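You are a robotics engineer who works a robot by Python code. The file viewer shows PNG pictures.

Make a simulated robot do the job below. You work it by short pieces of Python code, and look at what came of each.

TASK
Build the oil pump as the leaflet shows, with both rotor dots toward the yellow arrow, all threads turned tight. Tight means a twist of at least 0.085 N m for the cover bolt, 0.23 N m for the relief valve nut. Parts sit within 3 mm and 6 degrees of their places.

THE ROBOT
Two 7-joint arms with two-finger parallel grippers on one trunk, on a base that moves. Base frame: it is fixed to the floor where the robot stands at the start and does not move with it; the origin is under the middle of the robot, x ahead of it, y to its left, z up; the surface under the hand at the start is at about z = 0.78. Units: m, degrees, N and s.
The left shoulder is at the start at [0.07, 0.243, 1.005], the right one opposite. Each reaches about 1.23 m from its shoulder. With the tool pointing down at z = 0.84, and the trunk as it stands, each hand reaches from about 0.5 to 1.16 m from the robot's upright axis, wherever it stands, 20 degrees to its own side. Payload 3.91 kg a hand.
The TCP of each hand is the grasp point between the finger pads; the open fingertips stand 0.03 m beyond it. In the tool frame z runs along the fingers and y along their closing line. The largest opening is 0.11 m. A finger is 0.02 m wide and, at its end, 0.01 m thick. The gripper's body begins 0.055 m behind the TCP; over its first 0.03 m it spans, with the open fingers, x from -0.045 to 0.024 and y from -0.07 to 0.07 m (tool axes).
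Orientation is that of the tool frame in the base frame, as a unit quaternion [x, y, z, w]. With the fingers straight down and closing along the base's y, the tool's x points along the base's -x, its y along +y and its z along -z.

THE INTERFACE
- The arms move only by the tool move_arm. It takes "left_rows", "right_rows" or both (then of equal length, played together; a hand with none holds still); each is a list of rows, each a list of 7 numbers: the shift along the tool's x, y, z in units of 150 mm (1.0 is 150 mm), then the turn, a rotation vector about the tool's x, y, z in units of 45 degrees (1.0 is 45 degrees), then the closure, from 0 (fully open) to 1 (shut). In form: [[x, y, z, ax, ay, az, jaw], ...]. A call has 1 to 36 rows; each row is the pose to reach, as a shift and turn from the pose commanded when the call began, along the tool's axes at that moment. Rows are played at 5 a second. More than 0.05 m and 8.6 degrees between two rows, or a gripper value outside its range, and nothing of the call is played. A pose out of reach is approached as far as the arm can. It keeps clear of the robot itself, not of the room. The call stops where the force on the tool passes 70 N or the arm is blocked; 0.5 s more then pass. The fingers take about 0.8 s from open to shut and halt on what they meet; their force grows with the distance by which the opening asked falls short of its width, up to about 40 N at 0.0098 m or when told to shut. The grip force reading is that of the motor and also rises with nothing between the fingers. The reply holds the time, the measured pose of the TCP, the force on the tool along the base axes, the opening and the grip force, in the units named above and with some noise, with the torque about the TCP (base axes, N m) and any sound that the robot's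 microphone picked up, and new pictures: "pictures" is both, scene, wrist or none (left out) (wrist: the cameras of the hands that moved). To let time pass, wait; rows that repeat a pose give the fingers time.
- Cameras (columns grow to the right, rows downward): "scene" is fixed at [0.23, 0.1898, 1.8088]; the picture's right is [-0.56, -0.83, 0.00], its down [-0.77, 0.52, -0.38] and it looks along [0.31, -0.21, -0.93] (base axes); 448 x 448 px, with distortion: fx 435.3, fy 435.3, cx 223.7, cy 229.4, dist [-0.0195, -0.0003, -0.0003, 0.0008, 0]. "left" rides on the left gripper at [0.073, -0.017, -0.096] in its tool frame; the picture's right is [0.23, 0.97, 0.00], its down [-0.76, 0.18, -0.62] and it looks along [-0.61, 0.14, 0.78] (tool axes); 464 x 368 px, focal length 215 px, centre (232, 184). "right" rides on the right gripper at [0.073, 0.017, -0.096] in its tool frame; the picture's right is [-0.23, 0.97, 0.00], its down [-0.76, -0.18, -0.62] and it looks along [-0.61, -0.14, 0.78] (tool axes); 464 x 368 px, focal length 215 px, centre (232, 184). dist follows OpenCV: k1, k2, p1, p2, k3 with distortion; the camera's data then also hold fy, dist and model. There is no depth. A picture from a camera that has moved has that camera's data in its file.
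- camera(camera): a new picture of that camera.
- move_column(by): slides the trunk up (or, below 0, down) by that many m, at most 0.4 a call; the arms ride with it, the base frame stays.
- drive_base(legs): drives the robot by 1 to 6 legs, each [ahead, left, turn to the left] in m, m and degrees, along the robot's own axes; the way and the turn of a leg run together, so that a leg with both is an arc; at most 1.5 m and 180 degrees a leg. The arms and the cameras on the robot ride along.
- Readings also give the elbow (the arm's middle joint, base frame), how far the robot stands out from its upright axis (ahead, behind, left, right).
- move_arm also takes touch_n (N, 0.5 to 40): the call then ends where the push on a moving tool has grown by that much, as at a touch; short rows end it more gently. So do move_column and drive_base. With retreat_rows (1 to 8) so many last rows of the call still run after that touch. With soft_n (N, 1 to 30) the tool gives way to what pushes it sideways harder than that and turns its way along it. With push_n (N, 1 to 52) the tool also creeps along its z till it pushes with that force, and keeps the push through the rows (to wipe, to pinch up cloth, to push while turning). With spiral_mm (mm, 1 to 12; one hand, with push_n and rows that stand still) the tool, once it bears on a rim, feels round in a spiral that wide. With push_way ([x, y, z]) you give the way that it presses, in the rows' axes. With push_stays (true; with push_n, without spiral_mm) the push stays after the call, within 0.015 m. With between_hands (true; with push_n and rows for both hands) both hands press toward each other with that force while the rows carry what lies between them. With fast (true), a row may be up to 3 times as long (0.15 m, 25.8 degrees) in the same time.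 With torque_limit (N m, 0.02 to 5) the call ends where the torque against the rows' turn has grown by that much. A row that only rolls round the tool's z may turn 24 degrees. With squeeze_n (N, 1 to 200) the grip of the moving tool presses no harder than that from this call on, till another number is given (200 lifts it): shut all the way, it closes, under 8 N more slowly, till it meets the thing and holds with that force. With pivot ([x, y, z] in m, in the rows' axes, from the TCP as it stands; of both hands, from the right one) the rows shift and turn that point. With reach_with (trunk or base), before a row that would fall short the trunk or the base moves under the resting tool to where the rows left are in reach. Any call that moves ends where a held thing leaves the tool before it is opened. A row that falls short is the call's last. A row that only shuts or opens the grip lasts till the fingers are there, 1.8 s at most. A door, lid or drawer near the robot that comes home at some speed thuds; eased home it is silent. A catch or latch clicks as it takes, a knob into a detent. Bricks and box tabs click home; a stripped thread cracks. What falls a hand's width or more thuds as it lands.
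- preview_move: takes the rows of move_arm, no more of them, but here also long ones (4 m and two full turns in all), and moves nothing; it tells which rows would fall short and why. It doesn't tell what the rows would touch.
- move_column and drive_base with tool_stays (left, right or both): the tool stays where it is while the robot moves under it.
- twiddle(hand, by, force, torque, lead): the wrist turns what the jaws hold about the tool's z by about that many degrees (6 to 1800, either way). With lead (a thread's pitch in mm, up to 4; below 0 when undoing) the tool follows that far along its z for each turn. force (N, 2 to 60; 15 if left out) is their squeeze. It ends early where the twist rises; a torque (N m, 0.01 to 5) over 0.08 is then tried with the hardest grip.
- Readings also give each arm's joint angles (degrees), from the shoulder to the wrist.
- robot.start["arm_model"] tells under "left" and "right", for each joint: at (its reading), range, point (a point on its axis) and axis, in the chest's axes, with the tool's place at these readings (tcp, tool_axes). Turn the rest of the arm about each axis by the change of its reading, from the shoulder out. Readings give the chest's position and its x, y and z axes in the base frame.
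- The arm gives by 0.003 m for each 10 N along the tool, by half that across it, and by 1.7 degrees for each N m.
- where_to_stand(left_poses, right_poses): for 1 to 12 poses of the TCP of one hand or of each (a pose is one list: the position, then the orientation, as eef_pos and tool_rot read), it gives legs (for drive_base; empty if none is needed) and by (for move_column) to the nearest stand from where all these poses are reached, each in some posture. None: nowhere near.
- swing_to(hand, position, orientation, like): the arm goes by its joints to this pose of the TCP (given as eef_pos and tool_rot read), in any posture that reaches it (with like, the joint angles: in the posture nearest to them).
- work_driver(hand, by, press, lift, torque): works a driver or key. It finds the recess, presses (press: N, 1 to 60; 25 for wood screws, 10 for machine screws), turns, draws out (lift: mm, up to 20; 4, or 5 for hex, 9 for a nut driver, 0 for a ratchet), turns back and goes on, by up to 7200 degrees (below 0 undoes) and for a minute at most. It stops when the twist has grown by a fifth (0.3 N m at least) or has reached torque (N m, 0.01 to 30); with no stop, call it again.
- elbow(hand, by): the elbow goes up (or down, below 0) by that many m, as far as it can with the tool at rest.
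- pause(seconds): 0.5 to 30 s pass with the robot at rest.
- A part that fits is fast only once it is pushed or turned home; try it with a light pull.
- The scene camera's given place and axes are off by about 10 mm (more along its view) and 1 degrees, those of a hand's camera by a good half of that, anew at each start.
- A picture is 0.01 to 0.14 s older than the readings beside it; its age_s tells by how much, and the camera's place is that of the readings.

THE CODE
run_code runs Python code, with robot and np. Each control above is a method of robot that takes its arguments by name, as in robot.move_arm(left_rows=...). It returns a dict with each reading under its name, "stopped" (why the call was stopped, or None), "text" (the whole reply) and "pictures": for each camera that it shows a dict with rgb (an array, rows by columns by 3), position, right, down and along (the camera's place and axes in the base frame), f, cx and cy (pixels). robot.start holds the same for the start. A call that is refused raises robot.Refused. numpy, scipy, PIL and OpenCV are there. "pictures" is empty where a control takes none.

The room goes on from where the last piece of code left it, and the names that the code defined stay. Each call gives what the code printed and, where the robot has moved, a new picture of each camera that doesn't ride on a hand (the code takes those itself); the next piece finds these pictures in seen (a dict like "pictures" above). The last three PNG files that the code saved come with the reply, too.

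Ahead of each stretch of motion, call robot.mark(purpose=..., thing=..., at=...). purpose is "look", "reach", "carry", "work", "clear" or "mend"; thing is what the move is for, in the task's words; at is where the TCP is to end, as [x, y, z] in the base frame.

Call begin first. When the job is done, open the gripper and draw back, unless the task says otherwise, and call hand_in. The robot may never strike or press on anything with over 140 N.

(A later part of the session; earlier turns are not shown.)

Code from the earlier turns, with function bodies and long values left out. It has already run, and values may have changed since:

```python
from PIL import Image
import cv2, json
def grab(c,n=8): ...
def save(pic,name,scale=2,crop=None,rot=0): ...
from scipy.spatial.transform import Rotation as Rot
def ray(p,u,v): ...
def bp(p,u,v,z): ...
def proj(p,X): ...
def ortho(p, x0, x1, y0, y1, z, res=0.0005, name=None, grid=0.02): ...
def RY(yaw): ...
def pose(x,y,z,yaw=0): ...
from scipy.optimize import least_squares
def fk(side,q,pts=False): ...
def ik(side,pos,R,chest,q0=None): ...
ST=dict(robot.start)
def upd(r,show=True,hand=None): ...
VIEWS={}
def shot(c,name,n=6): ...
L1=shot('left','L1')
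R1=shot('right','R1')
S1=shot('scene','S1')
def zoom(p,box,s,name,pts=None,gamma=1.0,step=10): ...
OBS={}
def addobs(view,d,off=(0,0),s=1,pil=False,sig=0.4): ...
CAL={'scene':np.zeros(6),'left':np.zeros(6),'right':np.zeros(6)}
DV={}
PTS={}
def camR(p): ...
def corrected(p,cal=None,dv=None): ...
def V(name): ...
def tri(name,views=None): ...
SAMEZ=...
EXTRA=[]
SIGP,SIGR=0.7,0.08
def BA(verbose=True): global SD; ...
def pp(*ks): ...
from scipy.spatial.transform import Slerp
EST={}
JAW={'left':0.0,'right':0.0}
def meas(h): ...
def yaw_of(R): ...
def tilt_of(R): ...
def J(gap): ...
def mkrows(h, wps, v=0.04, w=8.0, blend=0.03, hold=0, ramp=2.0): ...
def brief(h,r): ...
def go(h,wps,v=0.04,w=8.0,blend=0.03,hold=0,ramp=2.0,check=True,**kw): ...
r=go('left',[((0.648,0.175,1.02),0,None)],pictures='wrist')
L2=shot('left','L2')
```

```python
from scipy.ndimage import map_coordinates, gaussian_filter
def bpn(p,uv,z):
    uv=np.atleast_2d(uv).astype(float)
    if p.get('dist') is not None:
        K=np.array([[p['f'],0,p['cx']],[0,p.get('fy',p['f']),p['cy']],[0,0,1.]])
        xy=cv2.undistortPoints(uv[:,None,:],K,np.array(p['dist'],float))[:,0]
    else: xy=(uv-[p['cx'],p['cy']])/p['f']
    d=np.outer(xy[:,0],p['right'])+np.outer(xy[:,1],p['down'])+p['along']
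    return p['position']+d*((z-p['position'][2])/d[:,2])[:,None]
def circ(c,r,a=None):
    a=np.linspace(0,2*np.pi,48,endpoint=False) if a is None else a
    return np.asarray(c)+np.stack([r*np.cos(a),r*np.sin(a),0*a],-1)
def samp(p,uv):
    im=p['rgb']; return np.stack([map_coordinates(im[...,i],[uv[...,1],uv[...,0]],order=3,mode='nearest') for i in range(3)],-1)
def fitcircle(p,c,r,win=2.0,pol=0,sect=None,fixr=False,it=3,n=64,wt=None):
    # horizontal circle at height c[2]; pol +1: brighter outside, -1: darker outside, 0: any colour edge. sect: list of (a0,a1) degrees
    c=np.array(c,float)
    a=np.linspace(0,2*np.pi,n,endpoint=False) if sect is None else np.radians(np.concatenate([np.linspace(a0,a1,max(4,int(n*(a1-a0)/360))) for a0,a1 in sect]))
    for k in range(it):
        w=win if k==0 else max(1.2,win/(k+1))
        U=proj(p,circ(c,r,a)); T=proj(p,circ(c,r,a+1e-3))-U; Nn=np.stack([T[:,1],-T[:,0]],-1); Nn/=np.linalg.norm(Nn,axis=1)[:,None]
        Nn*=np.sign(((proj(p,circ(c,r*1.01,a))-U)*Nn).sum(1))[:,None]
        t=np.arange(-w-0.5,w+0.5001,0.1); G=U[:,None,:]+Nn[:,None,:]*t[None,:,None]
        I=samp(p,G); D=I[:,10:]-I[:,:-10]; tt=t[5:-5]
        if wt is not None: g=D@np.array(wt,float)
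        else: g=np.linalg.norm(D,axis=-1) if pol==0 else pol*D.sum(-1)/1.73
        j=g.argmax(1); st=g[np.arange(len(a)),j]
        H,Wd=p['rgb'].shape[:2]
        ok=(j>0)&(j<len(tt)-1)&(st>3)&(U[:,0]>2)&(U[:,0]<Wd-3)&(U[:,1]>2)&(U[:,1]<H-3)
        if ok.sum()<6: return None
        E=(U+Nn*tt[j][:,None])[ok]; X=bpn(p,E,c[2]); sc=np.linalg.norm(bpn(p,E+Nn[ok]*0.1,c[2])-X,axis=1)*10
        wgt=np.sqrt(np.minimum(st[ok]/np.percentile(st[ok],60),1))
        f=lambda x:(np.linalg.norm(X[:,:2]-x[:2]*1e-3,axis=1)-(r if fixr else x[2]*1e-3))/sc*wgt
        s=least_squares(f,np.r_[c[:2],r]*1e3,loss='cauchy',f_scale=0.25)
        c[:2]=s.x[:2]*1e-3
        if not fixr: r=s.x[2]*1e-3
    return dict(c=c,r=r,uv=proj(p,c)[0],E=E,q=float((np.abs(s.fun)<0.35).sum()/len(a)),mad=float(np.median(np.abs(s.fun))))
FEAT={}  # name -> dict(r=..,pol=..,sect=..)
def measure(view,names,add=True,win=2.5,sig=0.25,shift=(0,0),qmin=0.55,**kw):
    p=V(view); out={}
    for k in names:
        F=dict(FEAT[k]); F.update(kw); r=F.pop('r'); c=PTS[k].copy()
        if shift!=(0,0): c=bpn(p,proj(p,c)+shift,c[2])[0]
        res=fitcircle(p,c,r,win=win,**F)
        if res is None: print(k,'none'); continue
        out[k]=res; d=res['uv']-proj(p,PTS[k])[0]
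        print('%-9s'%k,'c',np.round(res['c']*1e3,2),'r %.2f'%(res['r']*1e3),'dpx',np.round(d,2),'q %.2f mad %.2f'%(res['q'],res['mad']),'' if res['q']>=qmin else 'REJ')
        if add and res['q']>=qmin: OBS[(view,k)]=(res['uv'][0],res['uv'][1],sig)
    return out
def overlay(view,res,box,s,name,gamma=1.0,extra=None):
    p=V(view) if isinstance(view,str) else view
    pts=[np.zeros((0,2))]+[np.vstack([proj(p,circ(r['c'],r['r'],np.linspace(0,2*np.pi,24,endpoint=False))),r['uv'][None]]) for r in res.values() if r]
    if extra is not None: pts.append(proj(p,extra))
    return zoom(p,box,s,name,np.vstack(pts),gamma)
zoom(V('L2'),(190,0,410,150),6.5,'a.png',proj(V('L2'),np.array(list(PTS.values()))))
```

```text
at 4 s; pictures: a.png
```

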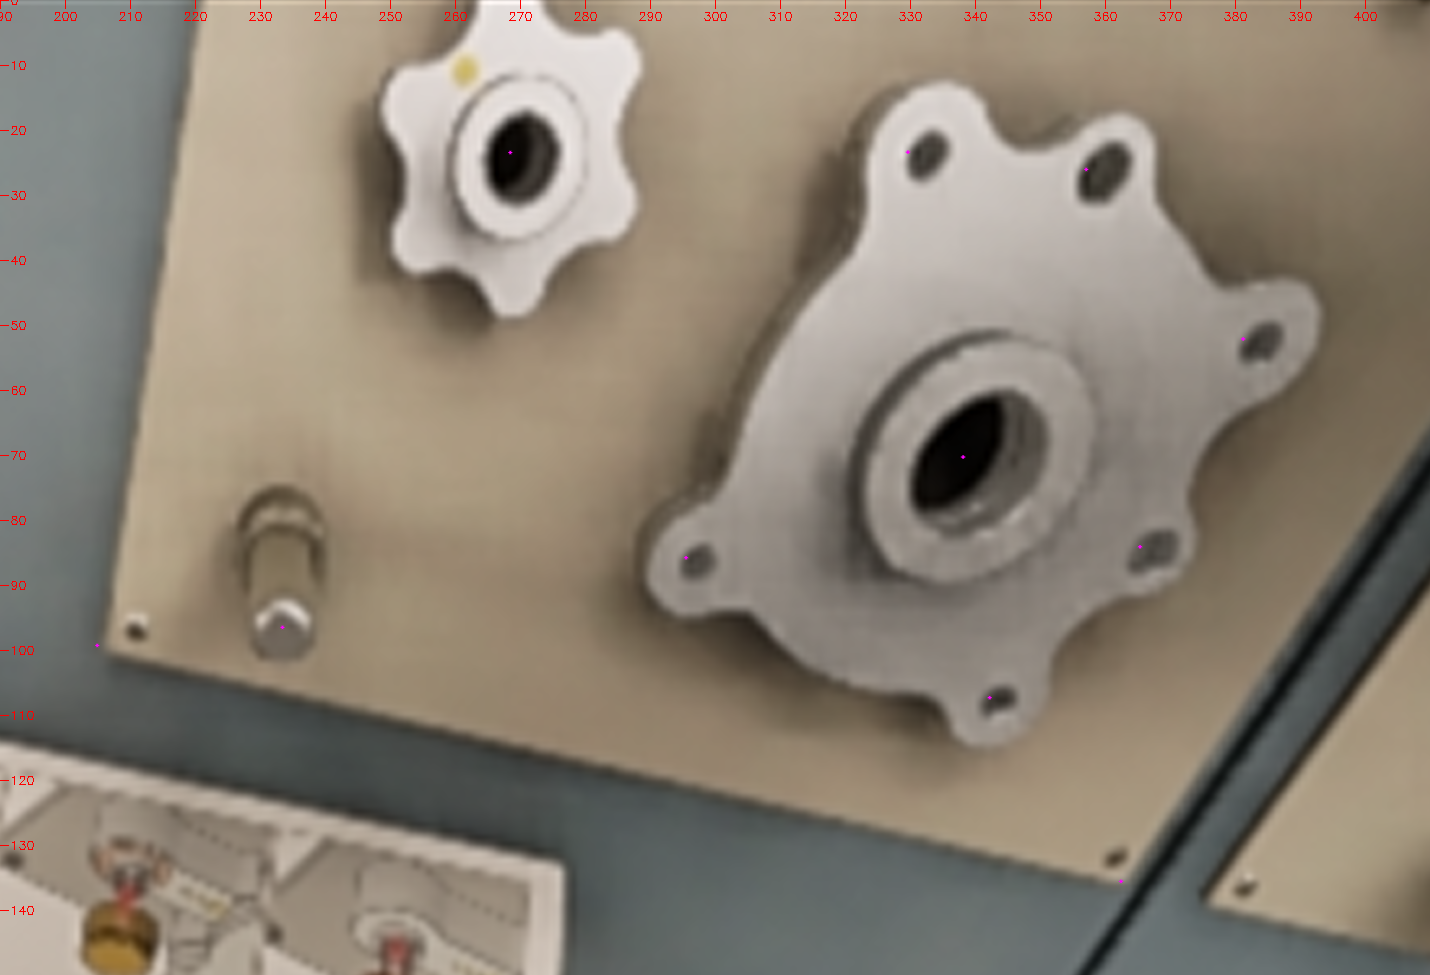

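```python
addobs('L2',dict(cFR=(698,562),cFL=(999,699),cDL=(1153,552),cNL=(1261,342),cDN=(1105,172),cNR=(928,156),cBoss=(979,462),iHub=(522,157),shaftTop=(283,634),tL_FL=(1128,885),tL_FR=(104,655)),(190,0),6.5)
BA()
for k in ['cFR','cFL','cNL','cNR']: FEAT[k]=dict(r=0.0034,pol=1)
for k in ['cDL','cDN']: FEAT[k]=dict(r=0.0042,pol=1)
FEAT['iHub']=dict(r=0.006,pol=1); FEAT['cBoss']=dict(r=0.0135,pol=1)
for v in ['L1','L2']:
    res=measure(v,['cFR','cFL','cNL','cNR','cDL','cDN','iHub','cBoss'],win=1.5)
BA(); pp('shaftTop','iHub','cBoss','cFR','tL_FR','hFL')
overlay('L2',res,(190,0,410,150),6.5,'a.png')
```

```text
cost 15.40374018187455 n 285 174
scene [ 0.53 -5.5  -3.58 -0.16  0.77 -0.71] +- [5.55 5.27 5.03 0.29 0.29 0.21]
left [-1.54 -1.29 -6.66 -0.07 -0.23 -0.28] +- [3.19 3.16 4.13 0.36 0.28 0.23]
right [ 3.15 -0.84  5.4   0.02 -0.07 -0.01] +- [3.35 3.19 4.19 0.36 0.35 0.28]
S1 42 rms 0.19 worst cFL [ 0.64 -0.02] [0. 0. 0. 0. 0. 0.]
L1 11 rms 0.16 worst shaftTop [0.01 0.28] [ 0.29  0.32  0.24  0.02 -0.03  0.  ]
R1 11 rms 0.27 worst hFR [-0.11 -0.53] [-0.14  0.12 -0.15  0.    0.02  0.02]
R0 5 rms 0.23 worst nut [ 0.19 -0.21] [ 0.19 -0.03  0.08 -0.   -0.02 -0.02]
L0 1 rms 0.19 worst tL_FL [ 0.03 -0.19] [-0.24 -0.02  0.   -0.    0.02  0.  ]
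L2 11 rms 0.21 worst cFL [0.3  0.29] [-0.12 -0.37 -0.2  -0.03  0.   -0.01]
cFR       c [631.19 261.34 800.11] r 3.81 dpx [0.06 0.33] q 1.00 mad 0.09 
cFL       c [642.86 340.65 800.1 ] r 3.74 dpx [-0.09  0.11] q 0.95 mad 0.11 
cNL       c [568.12 352.44 800.11] r 3.35 dpx [0.08 0.38] q 1.00 mad 0.09 
cNR       c [556.16 272.71 800.11] r 3.48 dpx [-0.26  0.18] q 1.00 mad 0.09 
cDL       c [606.78 355.56 800.1 ] r 4.14 dpx [0.12 0.21] q 1.00 mad 0.08 
cDN       c [550.94 306.16 800.11] r 4.33 dpx [-0.2   0.22] q 0.88 mad 0.08 
iHub      c [573.39 198.45 815.46] r 6.66 dpx [-0.14  0.37] q 0.89 mad 0.10 
cBoss     c [599.65 303.58 812.31] r 13.06 dpx [-0.19  0.91] q 1.00 mad 0.09 
cFR       c [630.76 261.19 800.11] r 3.56 dpx [-0.02  0.03] q 1.00 mad 0.10 
cFL       c [642.9  340.09 800.1 ] r 3.47 dpx [-0.5   0.06] q 0.78 mad 0.11 
cNL       c [567.75 352.45 800.11] r 3.70 dpx [0.12 0.12] q 0.86 mad 0.09 
cNR       c [555.84 273.28 800.11] r 3.53 dpx [0.2  0.04] q 1.00 mad 0.10 
cDL       c [606.7  355.26 800.1 ] r 4.83 dpx [-0.1   0.13] q 0.80 mad 0.14 
cDN       c [550.79 306.43 800.11] r 4.58 dpx [-0.05  0.18] q 0.98 mad 0.10 
iHub      c [573.29 198.76 815.46] r 6.43 dpx [-0.02  0.4 ] q 0.98 mad 0.09 
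cBoss     c [599.08 304.1  812.31] r 12.98 dpx [-0.    0.68] q 0.80 mad 0.15 
cost 16.735042302075946 n 285 174
scene [ 0.51 -6.09 -3.81 -0.16  0.74 -0.65] +- [5.54 5.27 4.99 0.28 0.28 0.21]
left [-1.71 -1.68 -6.89 -0.29 -0.2  -0.23] +- [3.18 3.15 4.11 0.33 0.24 0.22]
right [ 3.51 -0.61  5.2  -0.01 -0.06  0.06] +- [3.34 3.18 4.18 0.36 0.35 0.28]
S1 42 rms 0.20 worst cFL [ 0.71 -0.07] [0. 0. 0. 0. 0. 0.]
L1 11 rms 0.17 worst shaftTop [-0.01  0.43] [ 0.23  0.33  0.15  0.02 -0.02  0.  ]
R1 11 rms 0.27 worst hFR [-0.11 -0.52] [-0.12  0.16 -0.14  0.01  0.02  0.02]
R0 5 rms 0.23 worst tR_FR [-0.27  0.1 ] [ 0.17 -0.06  0.08 -0.01 -0.02 -0.02]
L0 1 rms 0.19 worst tL_FL [ 0.05 -0.18] [-0.24 -0.    0.01 -0.    0.02  0.  ]
L2 11 rms 0.15 worst cFL [0.23 0.05] [-0.07 -0.4  -0.12 -0.03 -0.01 -0.  ]
shaftTop [649.8 174.1 857.1] [3.8 3.2 4.3]
iHub [574.  199.  815.6] [3.8 3.2 4.2]
cBoss [599.9 303.9 813.5] [3.9 3.3 4.1]
cFR [631.7 261.6 800.4] [3.9 3.3 4.1]
tL_FR [685.2 139.1 784.5] [3.9 3.2 4.1]
hFL [523.5  77.8 819.4] [3.8 3.2 4.5]
at 4 s; pictures: a.png
```

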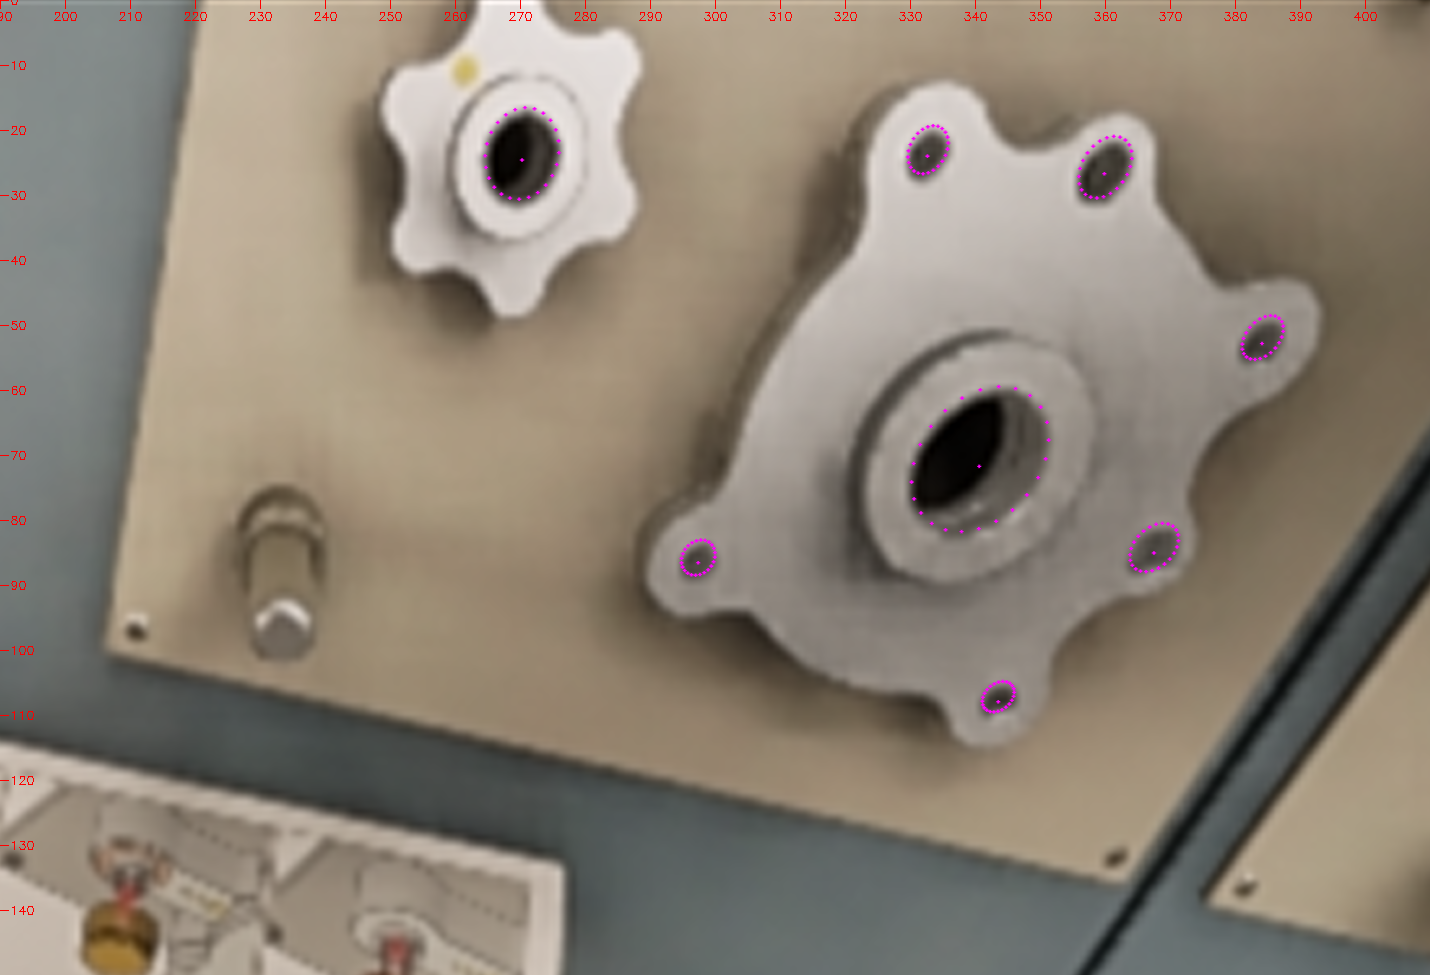

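```python
# blend the readings into the estimate
def camtcp(h,p):
    # TCP pose implied by a picture's nominal camera pose
    A=camR(p); Rt=Rot.from_matrix(A@MOUNT[h][1].T); return np.array(p['position'])-Rt.apply(MOUNT[h][0]),Rt
def mount0(h):
    s=1 if h=='left' else -1
    As=[];Ps=[]
    for n,p in VIEWS.items():
        if p['cam']==h:
            Rt=Rot.from_quat(p['rot']); As.append(Rt.inv().as_matrix()@camR(p)); Ps.append(Rt.inv().apply(p['position']-p['tcp']))
    print(h,np.mean(Ps,0),np.std(Ps,0)); print(Rot.from_matrix(As).mean().as_matrix().T)
    return np.array([0.073,-0.017*s,-0.096]),Rot.from_matrix(As).mean().as_matrix()
MOUNT={h:mount0(h) for h in ('left','right')}
EST['left']=((EST['left'][0]+meas('left')[0]+camtcp('left',L2)[0])/3,EST['left'][1])
r=go('left',[((0.650,0.174,0.897),0,0.04)])
L3=shot('left','L3'); print(camtcp('left',L3)[0])
zoom(V('L3'),(100,0,464,260),4,'a.png',proj(V('L3'),np.array(list(PTS.values()))))
```

```text
left [ 0.0717 -0.0168 -0.0953] [0.0007 0.0005 0.0006]
[[ 0.2274  0.9738 -0.0015]
 [-0.7611  0.1768 -0.6241]
 [-0.6074  0.1431  0.7814]]
right [ 0.0732  0.0181 -0.0958] [0.0003 0.0008 0.0004]
[[-0.2267  0.974   0.0004]
 [-0.761  -0.1769 -0.6242]
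 [-0.6079 -0.1418  0.7812]]
t=6.2 left pos [649.1 175.  896.6] est [650. 174. 897.] yaw -0.11 tilt [-0.11  0.34] F [1.1, 0.0, -0.1] T [0.01, 0.04, 0.01] gap 0.0403 gf 0.1 q [94.4, 40.3, -86.6, 95.5, 93.5, -95.8, 55.4] stopped: None
   >> left joints allow a turn about the tool's z of: [220.0, -110.0]
[0.65   0.1755 0.8969]
at 6 s; pictures: scene, a.png
```

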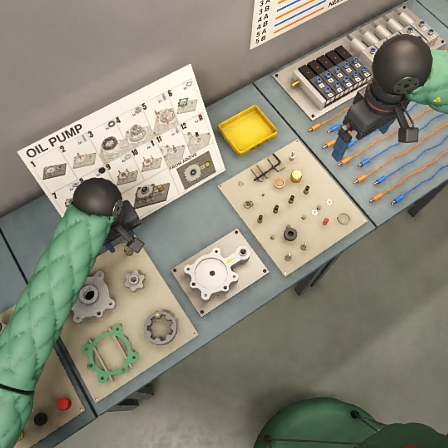

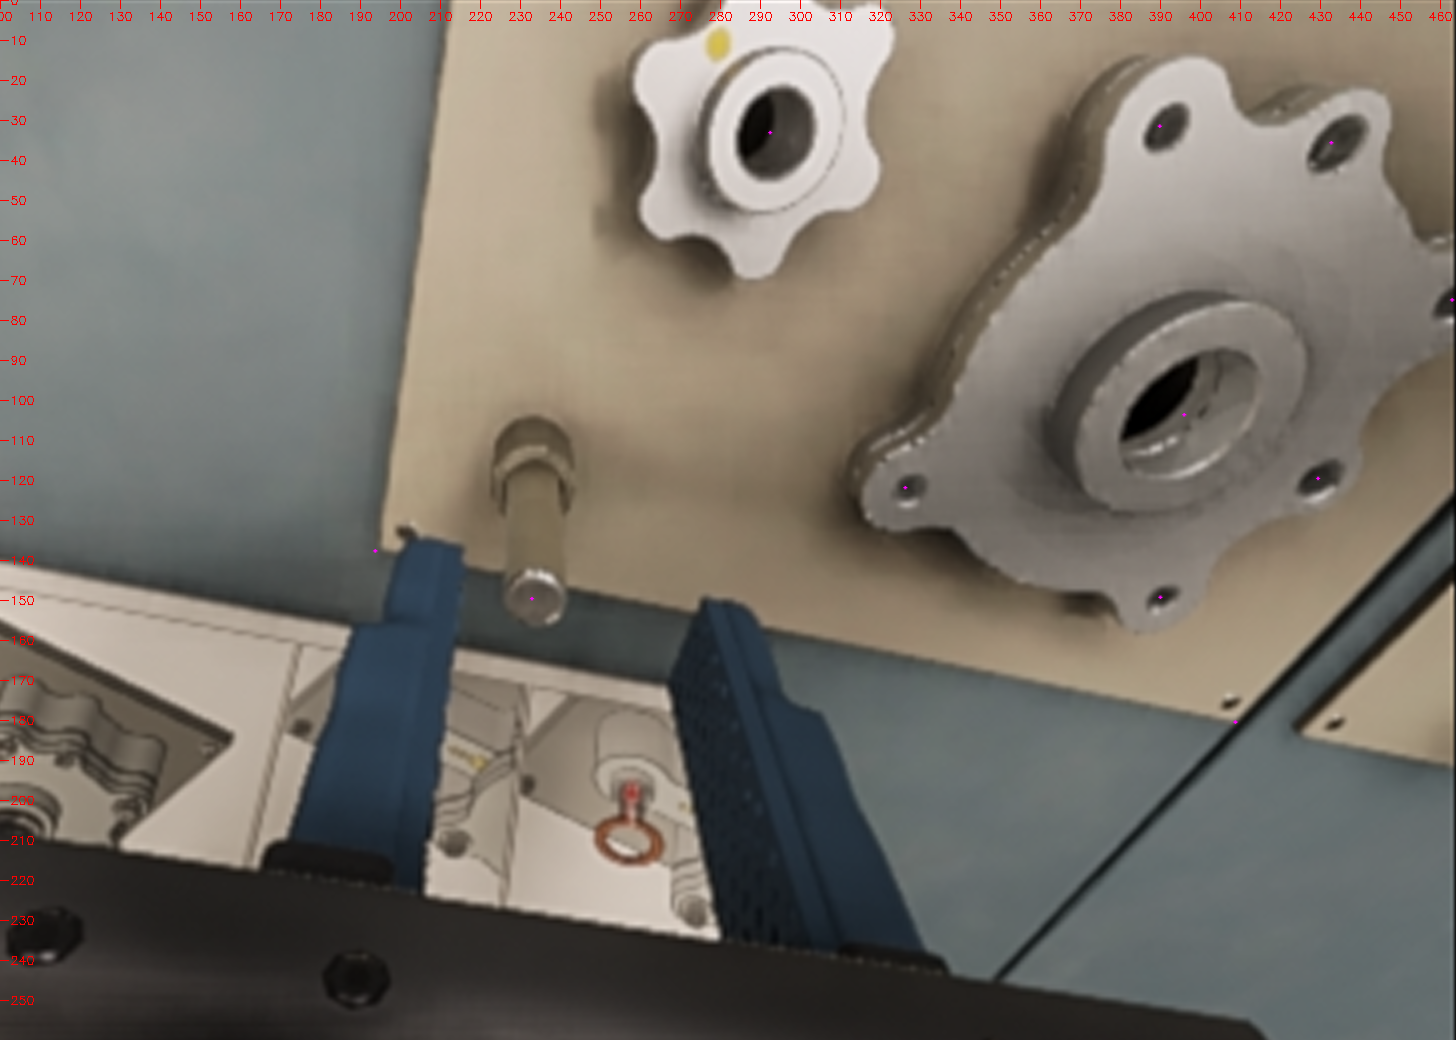

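```python
addobs('L3',dict(cFR=(909,488),cFL=(1162,599),cDL=(1320,479),cDN=(1337,143),cNR=(1166,127),cBoss=(1189,413),iHub=(776,133),shaftTop=(535,599),tL_FL=(1237,723),tL_FR=(380,549)),(100,0),4)
BA()
res=measure('L3',['cFR','cNR','cDN','iHub','cBoss'],win=1.5)
BA(); pp('shaftTop','iHub','cBoss','cFR','tL_FR','hFL')
def toolcam(h,cal=None):
    # camera dict in the tool frame
    p=dict(cam=h,position=MOUNT[h][0],f=214.8,cx=232.0,cy=184.0); p['right'],p['down'],p['along']=MOUNT[h][1].T
    return corrected(p,cal)
def tips(g): return np.array([[x,y*g/2,0.03] for y in(-1,1) for x in (0.01,-0.01)])
a=zoom(L3,(185,125,305,200),11,None,proj(toolcam('left'),tips(0.0403)),0.6,5)
Image.fromarray(a).save('a.png')
a=zoom(L2,(125,110,185,170),11,None,proj(toolcam('left'),tips(0.1099)),0.6,5)
b=zoom(L2,(300,150,360,210),11,None,proj(toolcam('left'),tips(0.1099)),0.6,5)
c=zoom(R1,(115,150,175,210),11,None,proj(toolcam('right'),tips(0.1099)),0.6,5)
d=zoom(R1,(305,110,365,170),11,None,proj(toolcam('right'),tips(0.1099)),0.6,5)
Image.fromarray(np.vstack([np.hstack([a,b]),np.hstack([c,d])])).save('b.png')
```

```text
cost 19.659336855776214 n 311 180
scene [ 0.46 -6.66 -3.04 -0.19  0.72 -0.6 ] +- [5.49 5.2  4.81 0.27 0.28 0.21]
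left [-2.23 -1.73 -7.22 -0.39 -0.16 -0.18] +- [3.11 3.11 4.07 0.24 0.2  0.19]
right [ 4.08 -0.84  4.96  0.01 -0.03  0.12] +- [3.28 3.14 4.13 0.36 0.34 0.27]
S1 42 rms 0.20 worst cFL [ 0.69 -0.12] [0. 0. 0. 0. 0. 0.]
L1 11 rms 0.20 worst shaftTop [-0.04  0.46] [ 0.18  0.38  0.23  0.03 -0.02 -0.01]
R1 11 rms 0.27 worst hFR [-0.11 -0.51] [-0.05  0.2  -0.13  0.01  0.01  0.02]
R0 5 rms 0.23 worst tR_FR [-0.28  0.06] [ 0.1  -0.08  0.06 -0.01 -0.01 -0.02]
L0 1 rms 0.21 worst tL_FL [ 0.1  -0.18] [-0.26  0.05  0.02  0.    0.02  0.  ]
L2 11 rms 0.17 worst tL_FR [ 0.13 -0.37] [-0.16 -0.14 -0.19 -0.01  0.01 -0.02]
L3 10 rms 0.22 worst cBoss [-0.1   0.38] [ 0.15 -0.37 -0.01 -0.02 -0.02  0.03]
cFR       c [631.58 262.19 801.21] r 3.39 dpx [ 0.64 -0.22] q 0.91 mad 0.10 
cNR       c [557.05 273.81 801.23] r 3.74 dpx [0.36 0.22] q 0.81 mad 0.18 
cDN       c [551.96 306.59 801.22] r 4.43 dpx [-0.2   0.07] q 0.70 mad 0.18 
iHub      c [574.43 199.2  816.31] r 6.75 dpx [-0.09  0.44] q 1.00 mad 0.08 
cBoss     c [600.08 303.7  814.33] r 12.65 dpx [-0.38  0.07] q 0.64 mad 0.12 
cost 21.143842418486376 n 311 180
scene [ 0.5  -6.89 -3.66 -0.22  0.7  -0.6 ] +- [5.5  5.21 4.8  0.28 0.28 0.21]
left [-2.37 -1.75 -7.09 -0.38 -0.06 -0.13] +- [3.11 3.11 4.07 0.23 0.2  0.19]
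right [ 4.22 -0.9   4.7   0.02 -0.02  0.13] +- [3.28 3.14 4.13 0.36 0.34 0.27]
S1 42 rms 0.21 worst cFL [ 0.68 -0.12] [0. 0. 0. 0. 0. 0.]
L1 11 rms 0.22 worst shaftTop [-0.06  0.52] [ 0.19  0.39  0.23  0.03 -0.02 -0.  ]
R1 11 rms 0.27 worst hFR [-0.11 -0.51] [-0.06  0.2  -0.12  0.01  0.01  0.02]
R0 5 rms 0.23 worst nut [ 0.16 -0.23] [ 0.11 -0.08  0.06 -0.01 -0.01 -0.02]
L0 1 rms 0.21 worst tL_FL [ 0.12 -0.16] [-0.25  0.07  0.02  0.01  0.02  0.  ]
L2 11 rms 0.19 worst tL_FR [ 0.06 -0.44] [-0.07 -0.18 -0.25 -0.01  0.01 -0.02]
L3 10 rms 0.20 worst cFL [ 0.21 -0.26] [ 0.04 -0.37  0.05 -0.02 -0.02  0.02]
shaftTop [650.2 174.4 856.8] [3.7 3.1 4. ]
iHub [574.3 199.6 815.6] [3.7 3.1 4. ]
cBoss [600.1 304.6 813.8] [3.8 3.2 3.9]
cFR [631.6 262.4 801.1] [3.8 3.2 3.9]
tL_FR [684.7 140.  785.4] [3.7 3.1 3.9]
hFL [523.3  78.7 820.6] [3.7 3.1 4.3]
at 6 s; pictures: a.png, b.png
```

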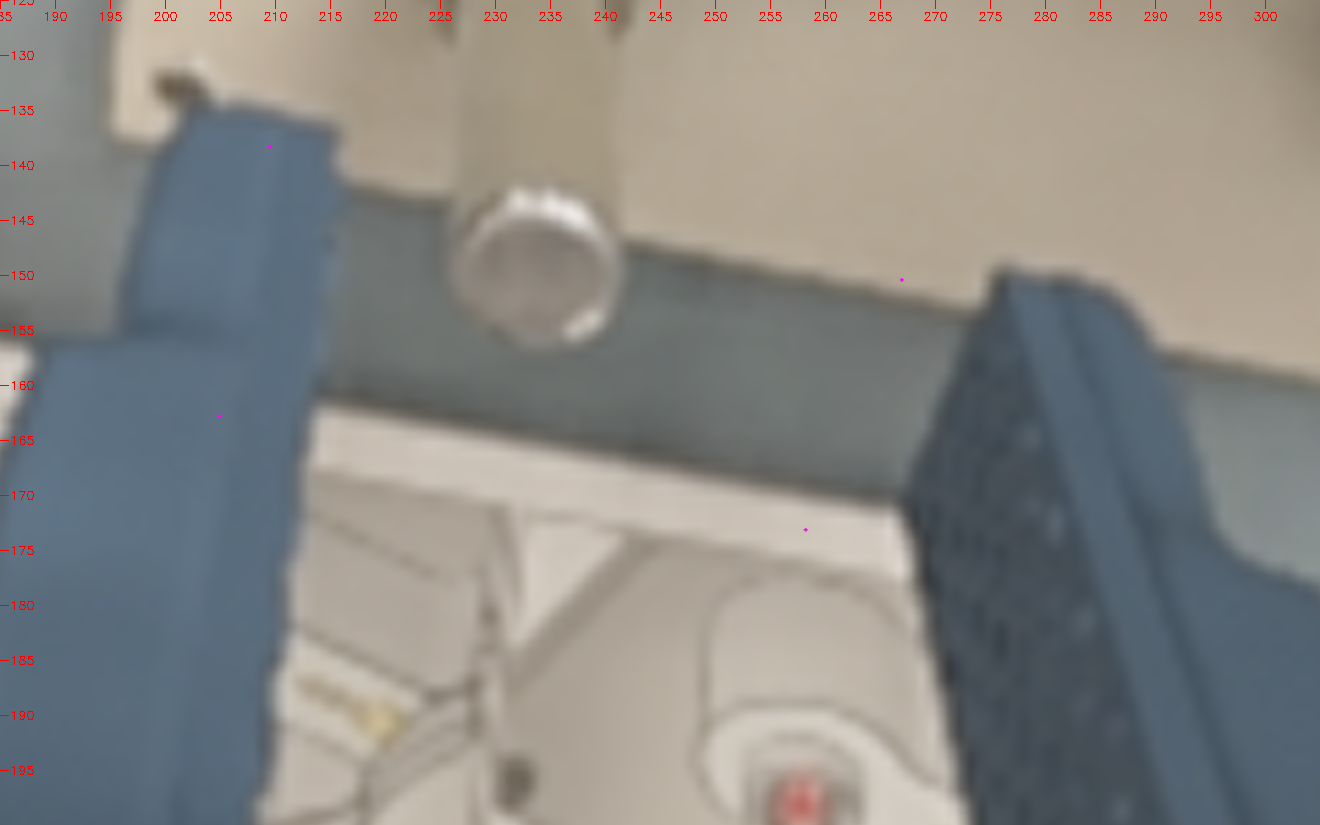

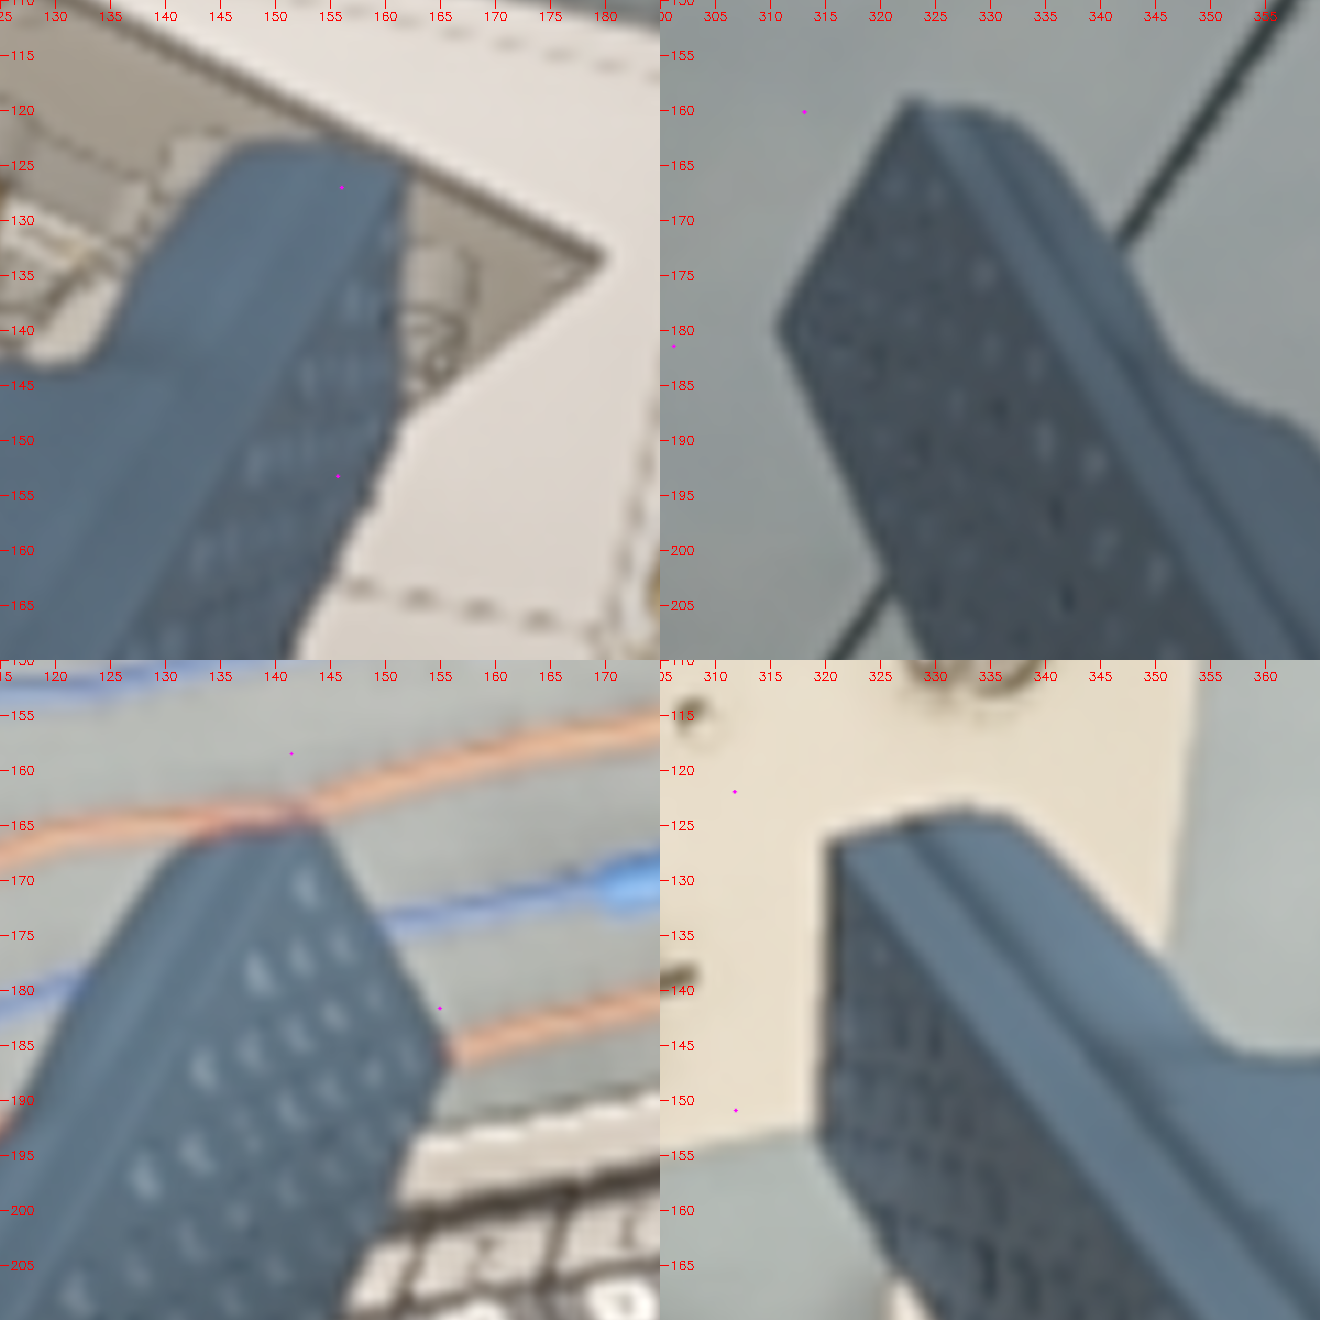

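```python
TIPOBS=[('left',0.0403,-1,1,215.6,136.6),('left',0.0403,1,1,275.6,149.3),('left',0.0403,1,-1,267.0,170.5),
('left',0.1099,-1,1,162.3,125.3),('left',0.1099,-1,-1,161.5,148.6),('left',0.1099,1,1,322.5,158.8),('left',0.1099,1,-1,310.5,179.8),
('right',0.1099,-1,1,143.5,164.1),('right',0.1099,-1,-1,156.2,185.9),('right',0.1099,1,1,320.1,126.5),('right',0.1099,1,-1,319.2,153.2)]
PTS['_finger']=np.array([0.009,0.0,0.03])
AUX=['_finger']
def tipres(X,cal):
    hw,dg,tz=X['_finger']; out=[(hw-0.0095)/0.001,dg/0.0004,(tz-0.03)/0.0005]
    tc={h:toolcam(h,cal[h]) for h in('left','right')}
    for h,g,sy,sx,u,v in TIPOBS:
        out+=list((proj(tc[h],[sx*hw,sy*(g/2+dg),tz])[0]-[u,v])/0.4)
    return np.array(out)
EXTRA[:]=[tipres]
import inspect
from scipy.sparse import lil_matrix
def BA(verbose=True,only=None):
    names=sorted({k for v,k in OBS}|set(AUX)); views=sorted({v for v,k in OBS if VIEWS[v]['cam']!='scene'})
    for k in names:
        if k not in PTS: PTS[k]=tri(k)
    cams=['scene','left','right']
    x=np.r_[np.concatenate([CAL[c] for c in cams]),np.concatenate([DV.get(v,np.zeros(6)) for v in views]),np.concatenate([PTS[k]*1e3 for k in names])]
    ip={k:i for i,k in enumerate(names)}; iv={v:i for i,v in enumerate(views)}
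    byv={}
    for (v,k),o in OBS.items(): byv.setdefault(v,[]).append((ip[k],)+tuple(o))
    byv={v:np.array(a) for v,a in byv.items()}
    nv=len(views); z0=np.array([PTS[k][2] for k in names]); o0=18+6*nv; N=len(x)
    def un(x): return {c:x[6*i:6*i+6] for i,c in enumerate(cams)},x[18:o0].reshape(-1,6),x[o0:].reshape(-1,3)*1e-3
    def fv(v,cal,dv,X):
        a=byv[v]; return ((proj(corrected(VIEWS[v],cal,dv),X)-a[:,1:3])/a[:,3:4]).ravel()
    def fe(x):
        cal,dv,X=un(x); out=[]
        for g in SAMEZ:
            ii=[ip[k] for k in g if k in ip]
            if len(ii)>1: out.append((X[ii,2]-X[ii,2].mean())/0.0001)
        D={k:X[i] for k,i in ip.items()}
        for fn in EXTRA: out.append(np.atleast_1d(fn(D,cal)))
        return np.concatenate(out)
    W=np.r_[1/np.array([8,8,15,.8,.8,.8]),np.tile(1/np.array([4,4,6,.5,.5,.5]),2),np.concatenate([1/np.array([SIGP]*3+[SIGR]*3)/VIEWS[v].get('loose',1) for v in views])]
    eps=1e-3
    for it in range(6):
        cal,dv,X=un(x); H=np.zeros((N,N)); g=np.zeros(N); cost=0; n=0
        for v,a in byv.items():
            ci=cams.index(VIEWS[v]['cam']); c=cal[cams[ci]]; d=dv[iv[v]] if v in iv else None; ii=a[:,0].astype(int); Xv=X[ii]
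            e=fv(v,c,d,Xv); Jm=np.zeros((len(e),N))
            for j in range(6):
                Jm[:,6*ci+j]=(fv(v,c+np.eye(6)[j]*eps,d,Xv)-e)/eps
                if d is not None: Jm[:,18+6*iv[v]+j]=(fv(v,c,d+np.eye(6)[j]*eps,Xv)-e)/eps
            for j in range(3):
                Jm[np.arange(len(e)),np.repeat(o0+3*ii+j,2)]=(fv(v,c,d,Xv+np.eye(3)[j]*eps*1e-3)-e)/eps
            w=1/(1+(e/2.5)**2); cols=np.where(np.any(Jm!=0,0))[0]; Jc=Jm[:,cols]
            H[np.ix_(cols,cols)]+=Jc.T@(Jc*w[:,None]); g[cols]+=Jc.T@(e*w); cost+=(e*e*w).sum()/2; n+=len(e)
        e=fe(x)
        if it in(0,2):
            Je=np.zeros((len(e),N))
            for j in list(range(18))+list(range(o0,N)):
                xx=x.copy(); xx[j]+=eps; Je[:,j]=(fe(xx)-e)/eps
        H+=Je.T@Je; g+=Je.T@e; ce=(e*e).sum()/2
        H[np.arange(o0),np.arange(o0)]+=W**2; g[:o0]+=W**2*x[:o0]; cp=((W*x[:o0])**2).sum()/2
        jz=np.arange(o0,N); H[jz,jz]+=1e-4
        dx=-np.linalg.solve(H,g); x=x+dx
        if np.abs(dx).max()<0.01: break
    cal,dv,X=un(x); CAL.update({c:cal[c].copy() for c in cams})
    for v in views: DV[v]=dv[iv[v]].copy()
    for k in names: PTS[k]=X[ip[k]].copy()
    sd=np.sqrt(np.diag(np.linalg.inv(H)))
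    global SD; SD={k:sd[o0+3*i:][:3] for k,i in ip.items()}
    if verbose:
        print('cost obs %.1f (n %d) extra %.1f prior %.1f'%(cost,n,ce,cp))
        for i,c in enumerate(cams): print(c,np.round(CAL[c],2),'+-',np.round(sd[6*i:6*i+6],2))
        for v,a in byv.items():
            if only is not None and v not in only: continue
            e=proj(V(v),X[a[:,0].astype(int)])-a[:,1:3]; en=np.linalg.norm(e,axis=1); j=en.argmax()
            print(v,len(a),'rms %.2f'%np.sqrt((en**2).mean()),'worst',names[int(a[j,0])],np.round(e[j],2),np.round(DV.get(v,np.zeros(6)),2))
BA(); pp('_finger','shaftTop','iHub','cBoss','cFR','tL_FR','hFL'); print(np.round(tipres(PTS,CAL),1))
def vtcp(name):
    # TCP pose from the adjusted camera pose
    p=V(name); h=p['cam']; tc=toolcam(h); Rt=Rot.from_matrix(camR(p)@camR(tc).T)
    return p['position']-Rt.apply(tc['position']),Rt
p,R=vtcp('L3'); print(p,yaw_of(R),tilt_of(R)); print('shaft in tool',R.inv().apply(PTS['shaftTop']-p))
```

```text
cost obs 16.9 (n 182) extra 8.8 prior 7.6
scene [ 4.85 -9.09  3.09 -0.17  0.57 -0.35] +- [4.55 4.78 2.07 0.26 0.23 0.12]
left [-7.24 -0.23 -4.45 -0.31 -0.21 -0.19] +- [0.52 0.65 0.87 0.21 0.18 0.1 ]
right [ 1.35 -5.11  8.12 -0.45 -0.04  0.43] +- [0.73 0.69 0.74 0.25 0.25 0.12]
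S1 42 rms 0.22 worst cFL [ 0.69 -0.06] [0. 0. 0. 0. 0. 0.]
L1 11 rms 0.22 worst shaftTop [-0.04  0.43] [ 0.24  0.51 -0.05  0.04 -0.02 -0.01]
R1 11 rms 0.28 worst nut [-0.18  0.47] [ 0.26  0.28 -0.02  0.02 -0.02  0.02]
R0 5 rms 0.30 worst tR_FR [-0.46  0.18] [ 0.13 -0.28  0.15 -0.03 -0.02 -0.02]
L0 1 rms 0.21 worst tL_FL [ 0.1  -0.19] [-0.27  0.04  0.02  0.    0.02  0.  ]
L2 11 rms 0.20 worst tL_FR [ 0.1  -0.46] [-0.21 -0.   -0.26  0.    0.02 -0.03]
L3 10 rms 0.20 worst cFL [ 0.25 -0.19] [-0.19 -0.48  0.14 -0.01 -0.01  0.01]
_finger [ 9.1  0.5 29.9] [0.1 0.2 0.5]
shaftTop [653.5 169.7 856. ] [0.9 0.6 1.6]
iHub [577.8 194.8 814.8] [0.8 0.6 1.5]
cBoss [603.7 299.6 812.6] [0.8 0.7 1.4]
cFR [635.2 257.4 800. ] [0.9 0.6 1.3]
tL_FR [688.2 135.1 783.9] [1.  0.7 1.4]
hFL [526.5  74.5 818.6] [1.2 1.  2.4]
[-0.4  1.3 -0.1  1.3 -0.3  0.2 -0.2 -0.2 -0.1 -0.6 -0.9 -0.5  2.4 -0.6  0.9  0.2 -1.8  0.   0.7 -0.1 -1.  -0.4 -0.1  0.5  0.1]
[0.6498 0.175  0.897 ] -0.12730575500092464 [-0.2005  0.1705]
shaft in tool [-0.0039 -0.0055  0.041 ]
at 6 s; pictures: none, as the robot has not moved
```

```python
def go(h,wps,v=0.04,w=8.0,blend=0.03,hold=0,ramp=2.0,check=True,fin=None,settle=1,**kw):
    rows,end,j=mkrows(h,wps,v,w,blend,hold,ramp)
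    if fin is not None:
        j=J(fin); rows=rows+[rows[-1]]*settle+[rows[-1][:6]+[j]]
    if check:
        pv=robot.preview_move(**{h+'_rows':rows})
        if 'every row is in reach' not in pv['text']: print('PREVIEW:',pv['text']); raise RuntimeError('reach')
    r=upd(robot.move_arm(**{h+'_rows':rows},**kw),False); JAW[h]=j
    if r['stopped'] or any(k in kw for k in ('push_n','soft_n')): EST[h]=meas(h)
    else: EST[h]=end
    brief(h,r); return r
EST['left']=vtcp('L3')
robot.mark(purpose='reach',thing='shaft',at=[0.6535,0.1697,0.866])
r=go('left',[((0.6535,0.1697,0.886),0,0.032),((0.6535,0.1697,0.866),0,0.024)],v=0.015,fin=0.0,squeeze_n=35)
L4=shot('left','L4'); print(camtcp('left',L4)[0])
zoom(V('L4'),(100,0,464,260),4,'a.png',proj(V('L4'),np.array(list(PTS.values()))),0.8)
```

```text
t=8.5 left pos [652.2 169.4 866.2] est [653.5 169.7 866. ] yaw -0.11 tilt [0.34 0.11] F [-0.6, 0.2, 1.1] T [0.02, 0.02, 0.0] gap 0.0108 gf 32.9 q [92.3, 40.0, -87.0, 95.6, 91.4, -93.8, 55.7] stopped: None
   >> left joints allow a turn about the tool's z of: [220.0, -110.0]
[0.6535 0.1677 0.8659]
at 9 s; pictures: scene, a.png
```

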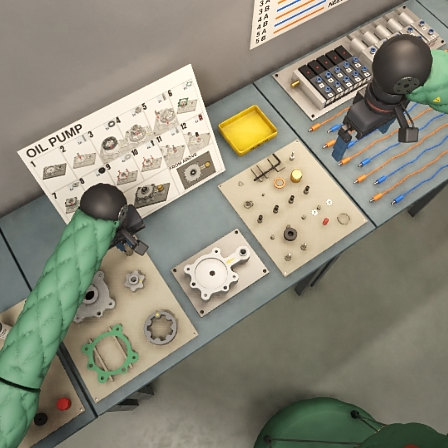

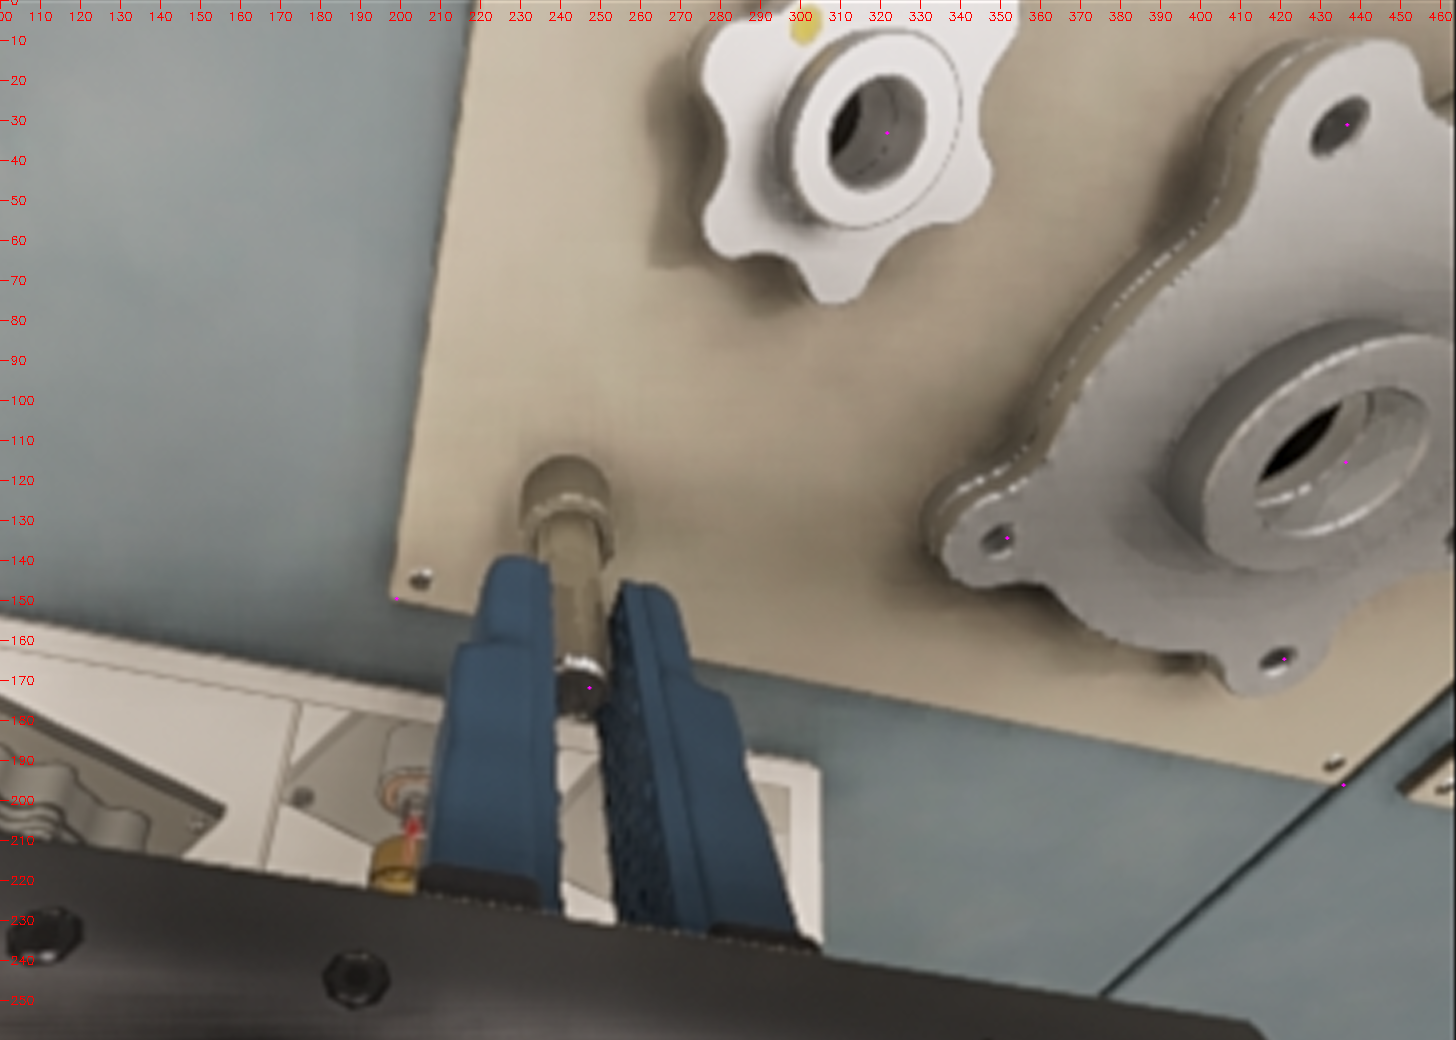

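```python
SIGP,SIGR=0.9,0.1
addobs('L4',dict(cFR=(999,540),cFL=(1278,661),cNR=(1339,126),cBoss=(1340,461),iHub=(877,133),tL_FL=(1338,786),tL_FR=(388,599)),(100,0),4)
BA(False)
res=measure('L4',['cFR','cNR','iHub','cBoss'],win=1.5)
BA(); p,R=vtcp('L4'); print(p,yaw_of(R),tilt_of(R)); print('shaft in tool',R.inv().apply(PTS['shaftTop']-p))
p3,R3=vtcp('L3'); print('L3',p3,yaw_of(R3),tilt_of(R3))
EST['left']=(p,R)
pp('hShaft','hFL','hFR','hNL','hNR')
robot.mark(purpose='carry',thing='shaft',at=[0.488,0.030,0.87])
r=go('left',[((p[0],p[1],0.93),0,None),((0.487,0.030,0.96),0,None)],blend=0.025)
L5=shot('left','L5'); print(camtcp('left',L5)[0])
zoom(V('L5'),(100,0,400,220),5,'a.png',proj(V('L5'),np.array(list(PTS.values()))),1.2)
```

```text
cFR       c [635.6  256.42 799.96] r 3.24 dpx [-0.59  0.06] q 0.89 mad 0.10 
cNR       c [561.03 269.1  799.98] r 3.99 dpx [0.15 0.76] q 0.75 mad 0.08 
iHub      c [578.14 194.3  815.  ] r 6.87 dpx [-0.18  0.52] q 0.97 mad 0.12 
cBoss     c [603.48 298.93 812.68] r 12.91 dpx [ 0.22 -0.43] q 0.64 mad 0.26 
cost obs 21.5 (n 196) extra 8.4 prior 8.7
scene [ 5.06 -8.67  3.53 -0.12  0.57 -0.3 ] +- [4.59 4.81 2.18 0.26 0.23 0.12]
left [-6.74 -0.56 -4.55 -0.44 -0.39 -0.24] +- [0.52 0.61 0.87 0.2  0.18 0.1 ]
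right [ 1.64 -5.13  8.15 -0.45 -0.15  0.42] +- [0.74 0.71 0.74 0.26 0.26 0.12]
S1 42 rms 0.21 worst cFL [ 0.66 -0.05] [0. 0. 0. 0. 0. 0.]
L1 11 rms 0.23 worst shaftTop [-0.04  0.41] [ 0.24  0.49 -0.32  0.04 -0.02 -0.02]
R1 11 rms 0.28 worst nut [-0.2   0.47] [ 0.4   0.32 -0.04  0.02 -0.02  0.02]
R0 5 rms 0.29 worst tR_FR [-0.42  0.2 ] [ 0.21 -0.4   0.25 -0.03 -0.02 -0.03]
L0 1 rms 0.15 worst tL_FL [ 0.03 -0.15] [-0.32 -0.02  0.   -0.    0.03  0.01]
L2 11 rms 0.18 worst tL_FR [-0.03 -0.44] [-0.33 -0.18 -0.04  0.    0.02 -0.04]
L3 10 rms 0.27 worst cFR [-0.6   0.11] [-0.   -0.93  0.41 -0.01 -0.01  0.01]
L4 7 rms 0.29 worst cBoss [-0.18  0.51] [-0.27  0.83 -0.29  0.02 -0.01  0.01]
[0.6532 0.1685 0.8656] -0.08634442915749198 [0.2919 0.0055]
shaft in tool [-0.0004  0.0007  0.0092]
L3 [0.65   0.1746 0.8973] -0.13077056493999678 [-0.1946  0.1685]
hShaft [493.3  27.6 791.2] [24.4 14.4 95.9]
hFL [526.9  74.  818.2] [1.2 1.  2.4]
hFR [527.1  -5.8 818.2] [1.2 1.1 2.4]
hNL [451.   73.8 818.2] [1.2 1.1 2.4]
hNR [451.1  -6.7 818.2] [1.2 1.2 2.4]
t=10.7 left pos [488.1  30.3 960.6] est [487.  30. 960.] yaw 0.46 tilt [-0.    0.23] F [-0.3, -1.0, -0.6] T [0.04, 0.01, 0.03] gap 0.0108 gf 32.5 q [98.9, 33.9, -83.4, 112.8, 100.9, -97.6, 80.5] stopped: None
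   >> left joints allow a turn about the tool's z of: [250.0, -90.0]
[0.4883 0.0299 0.9598]
at 11 s; pictures: scene, a.png
```

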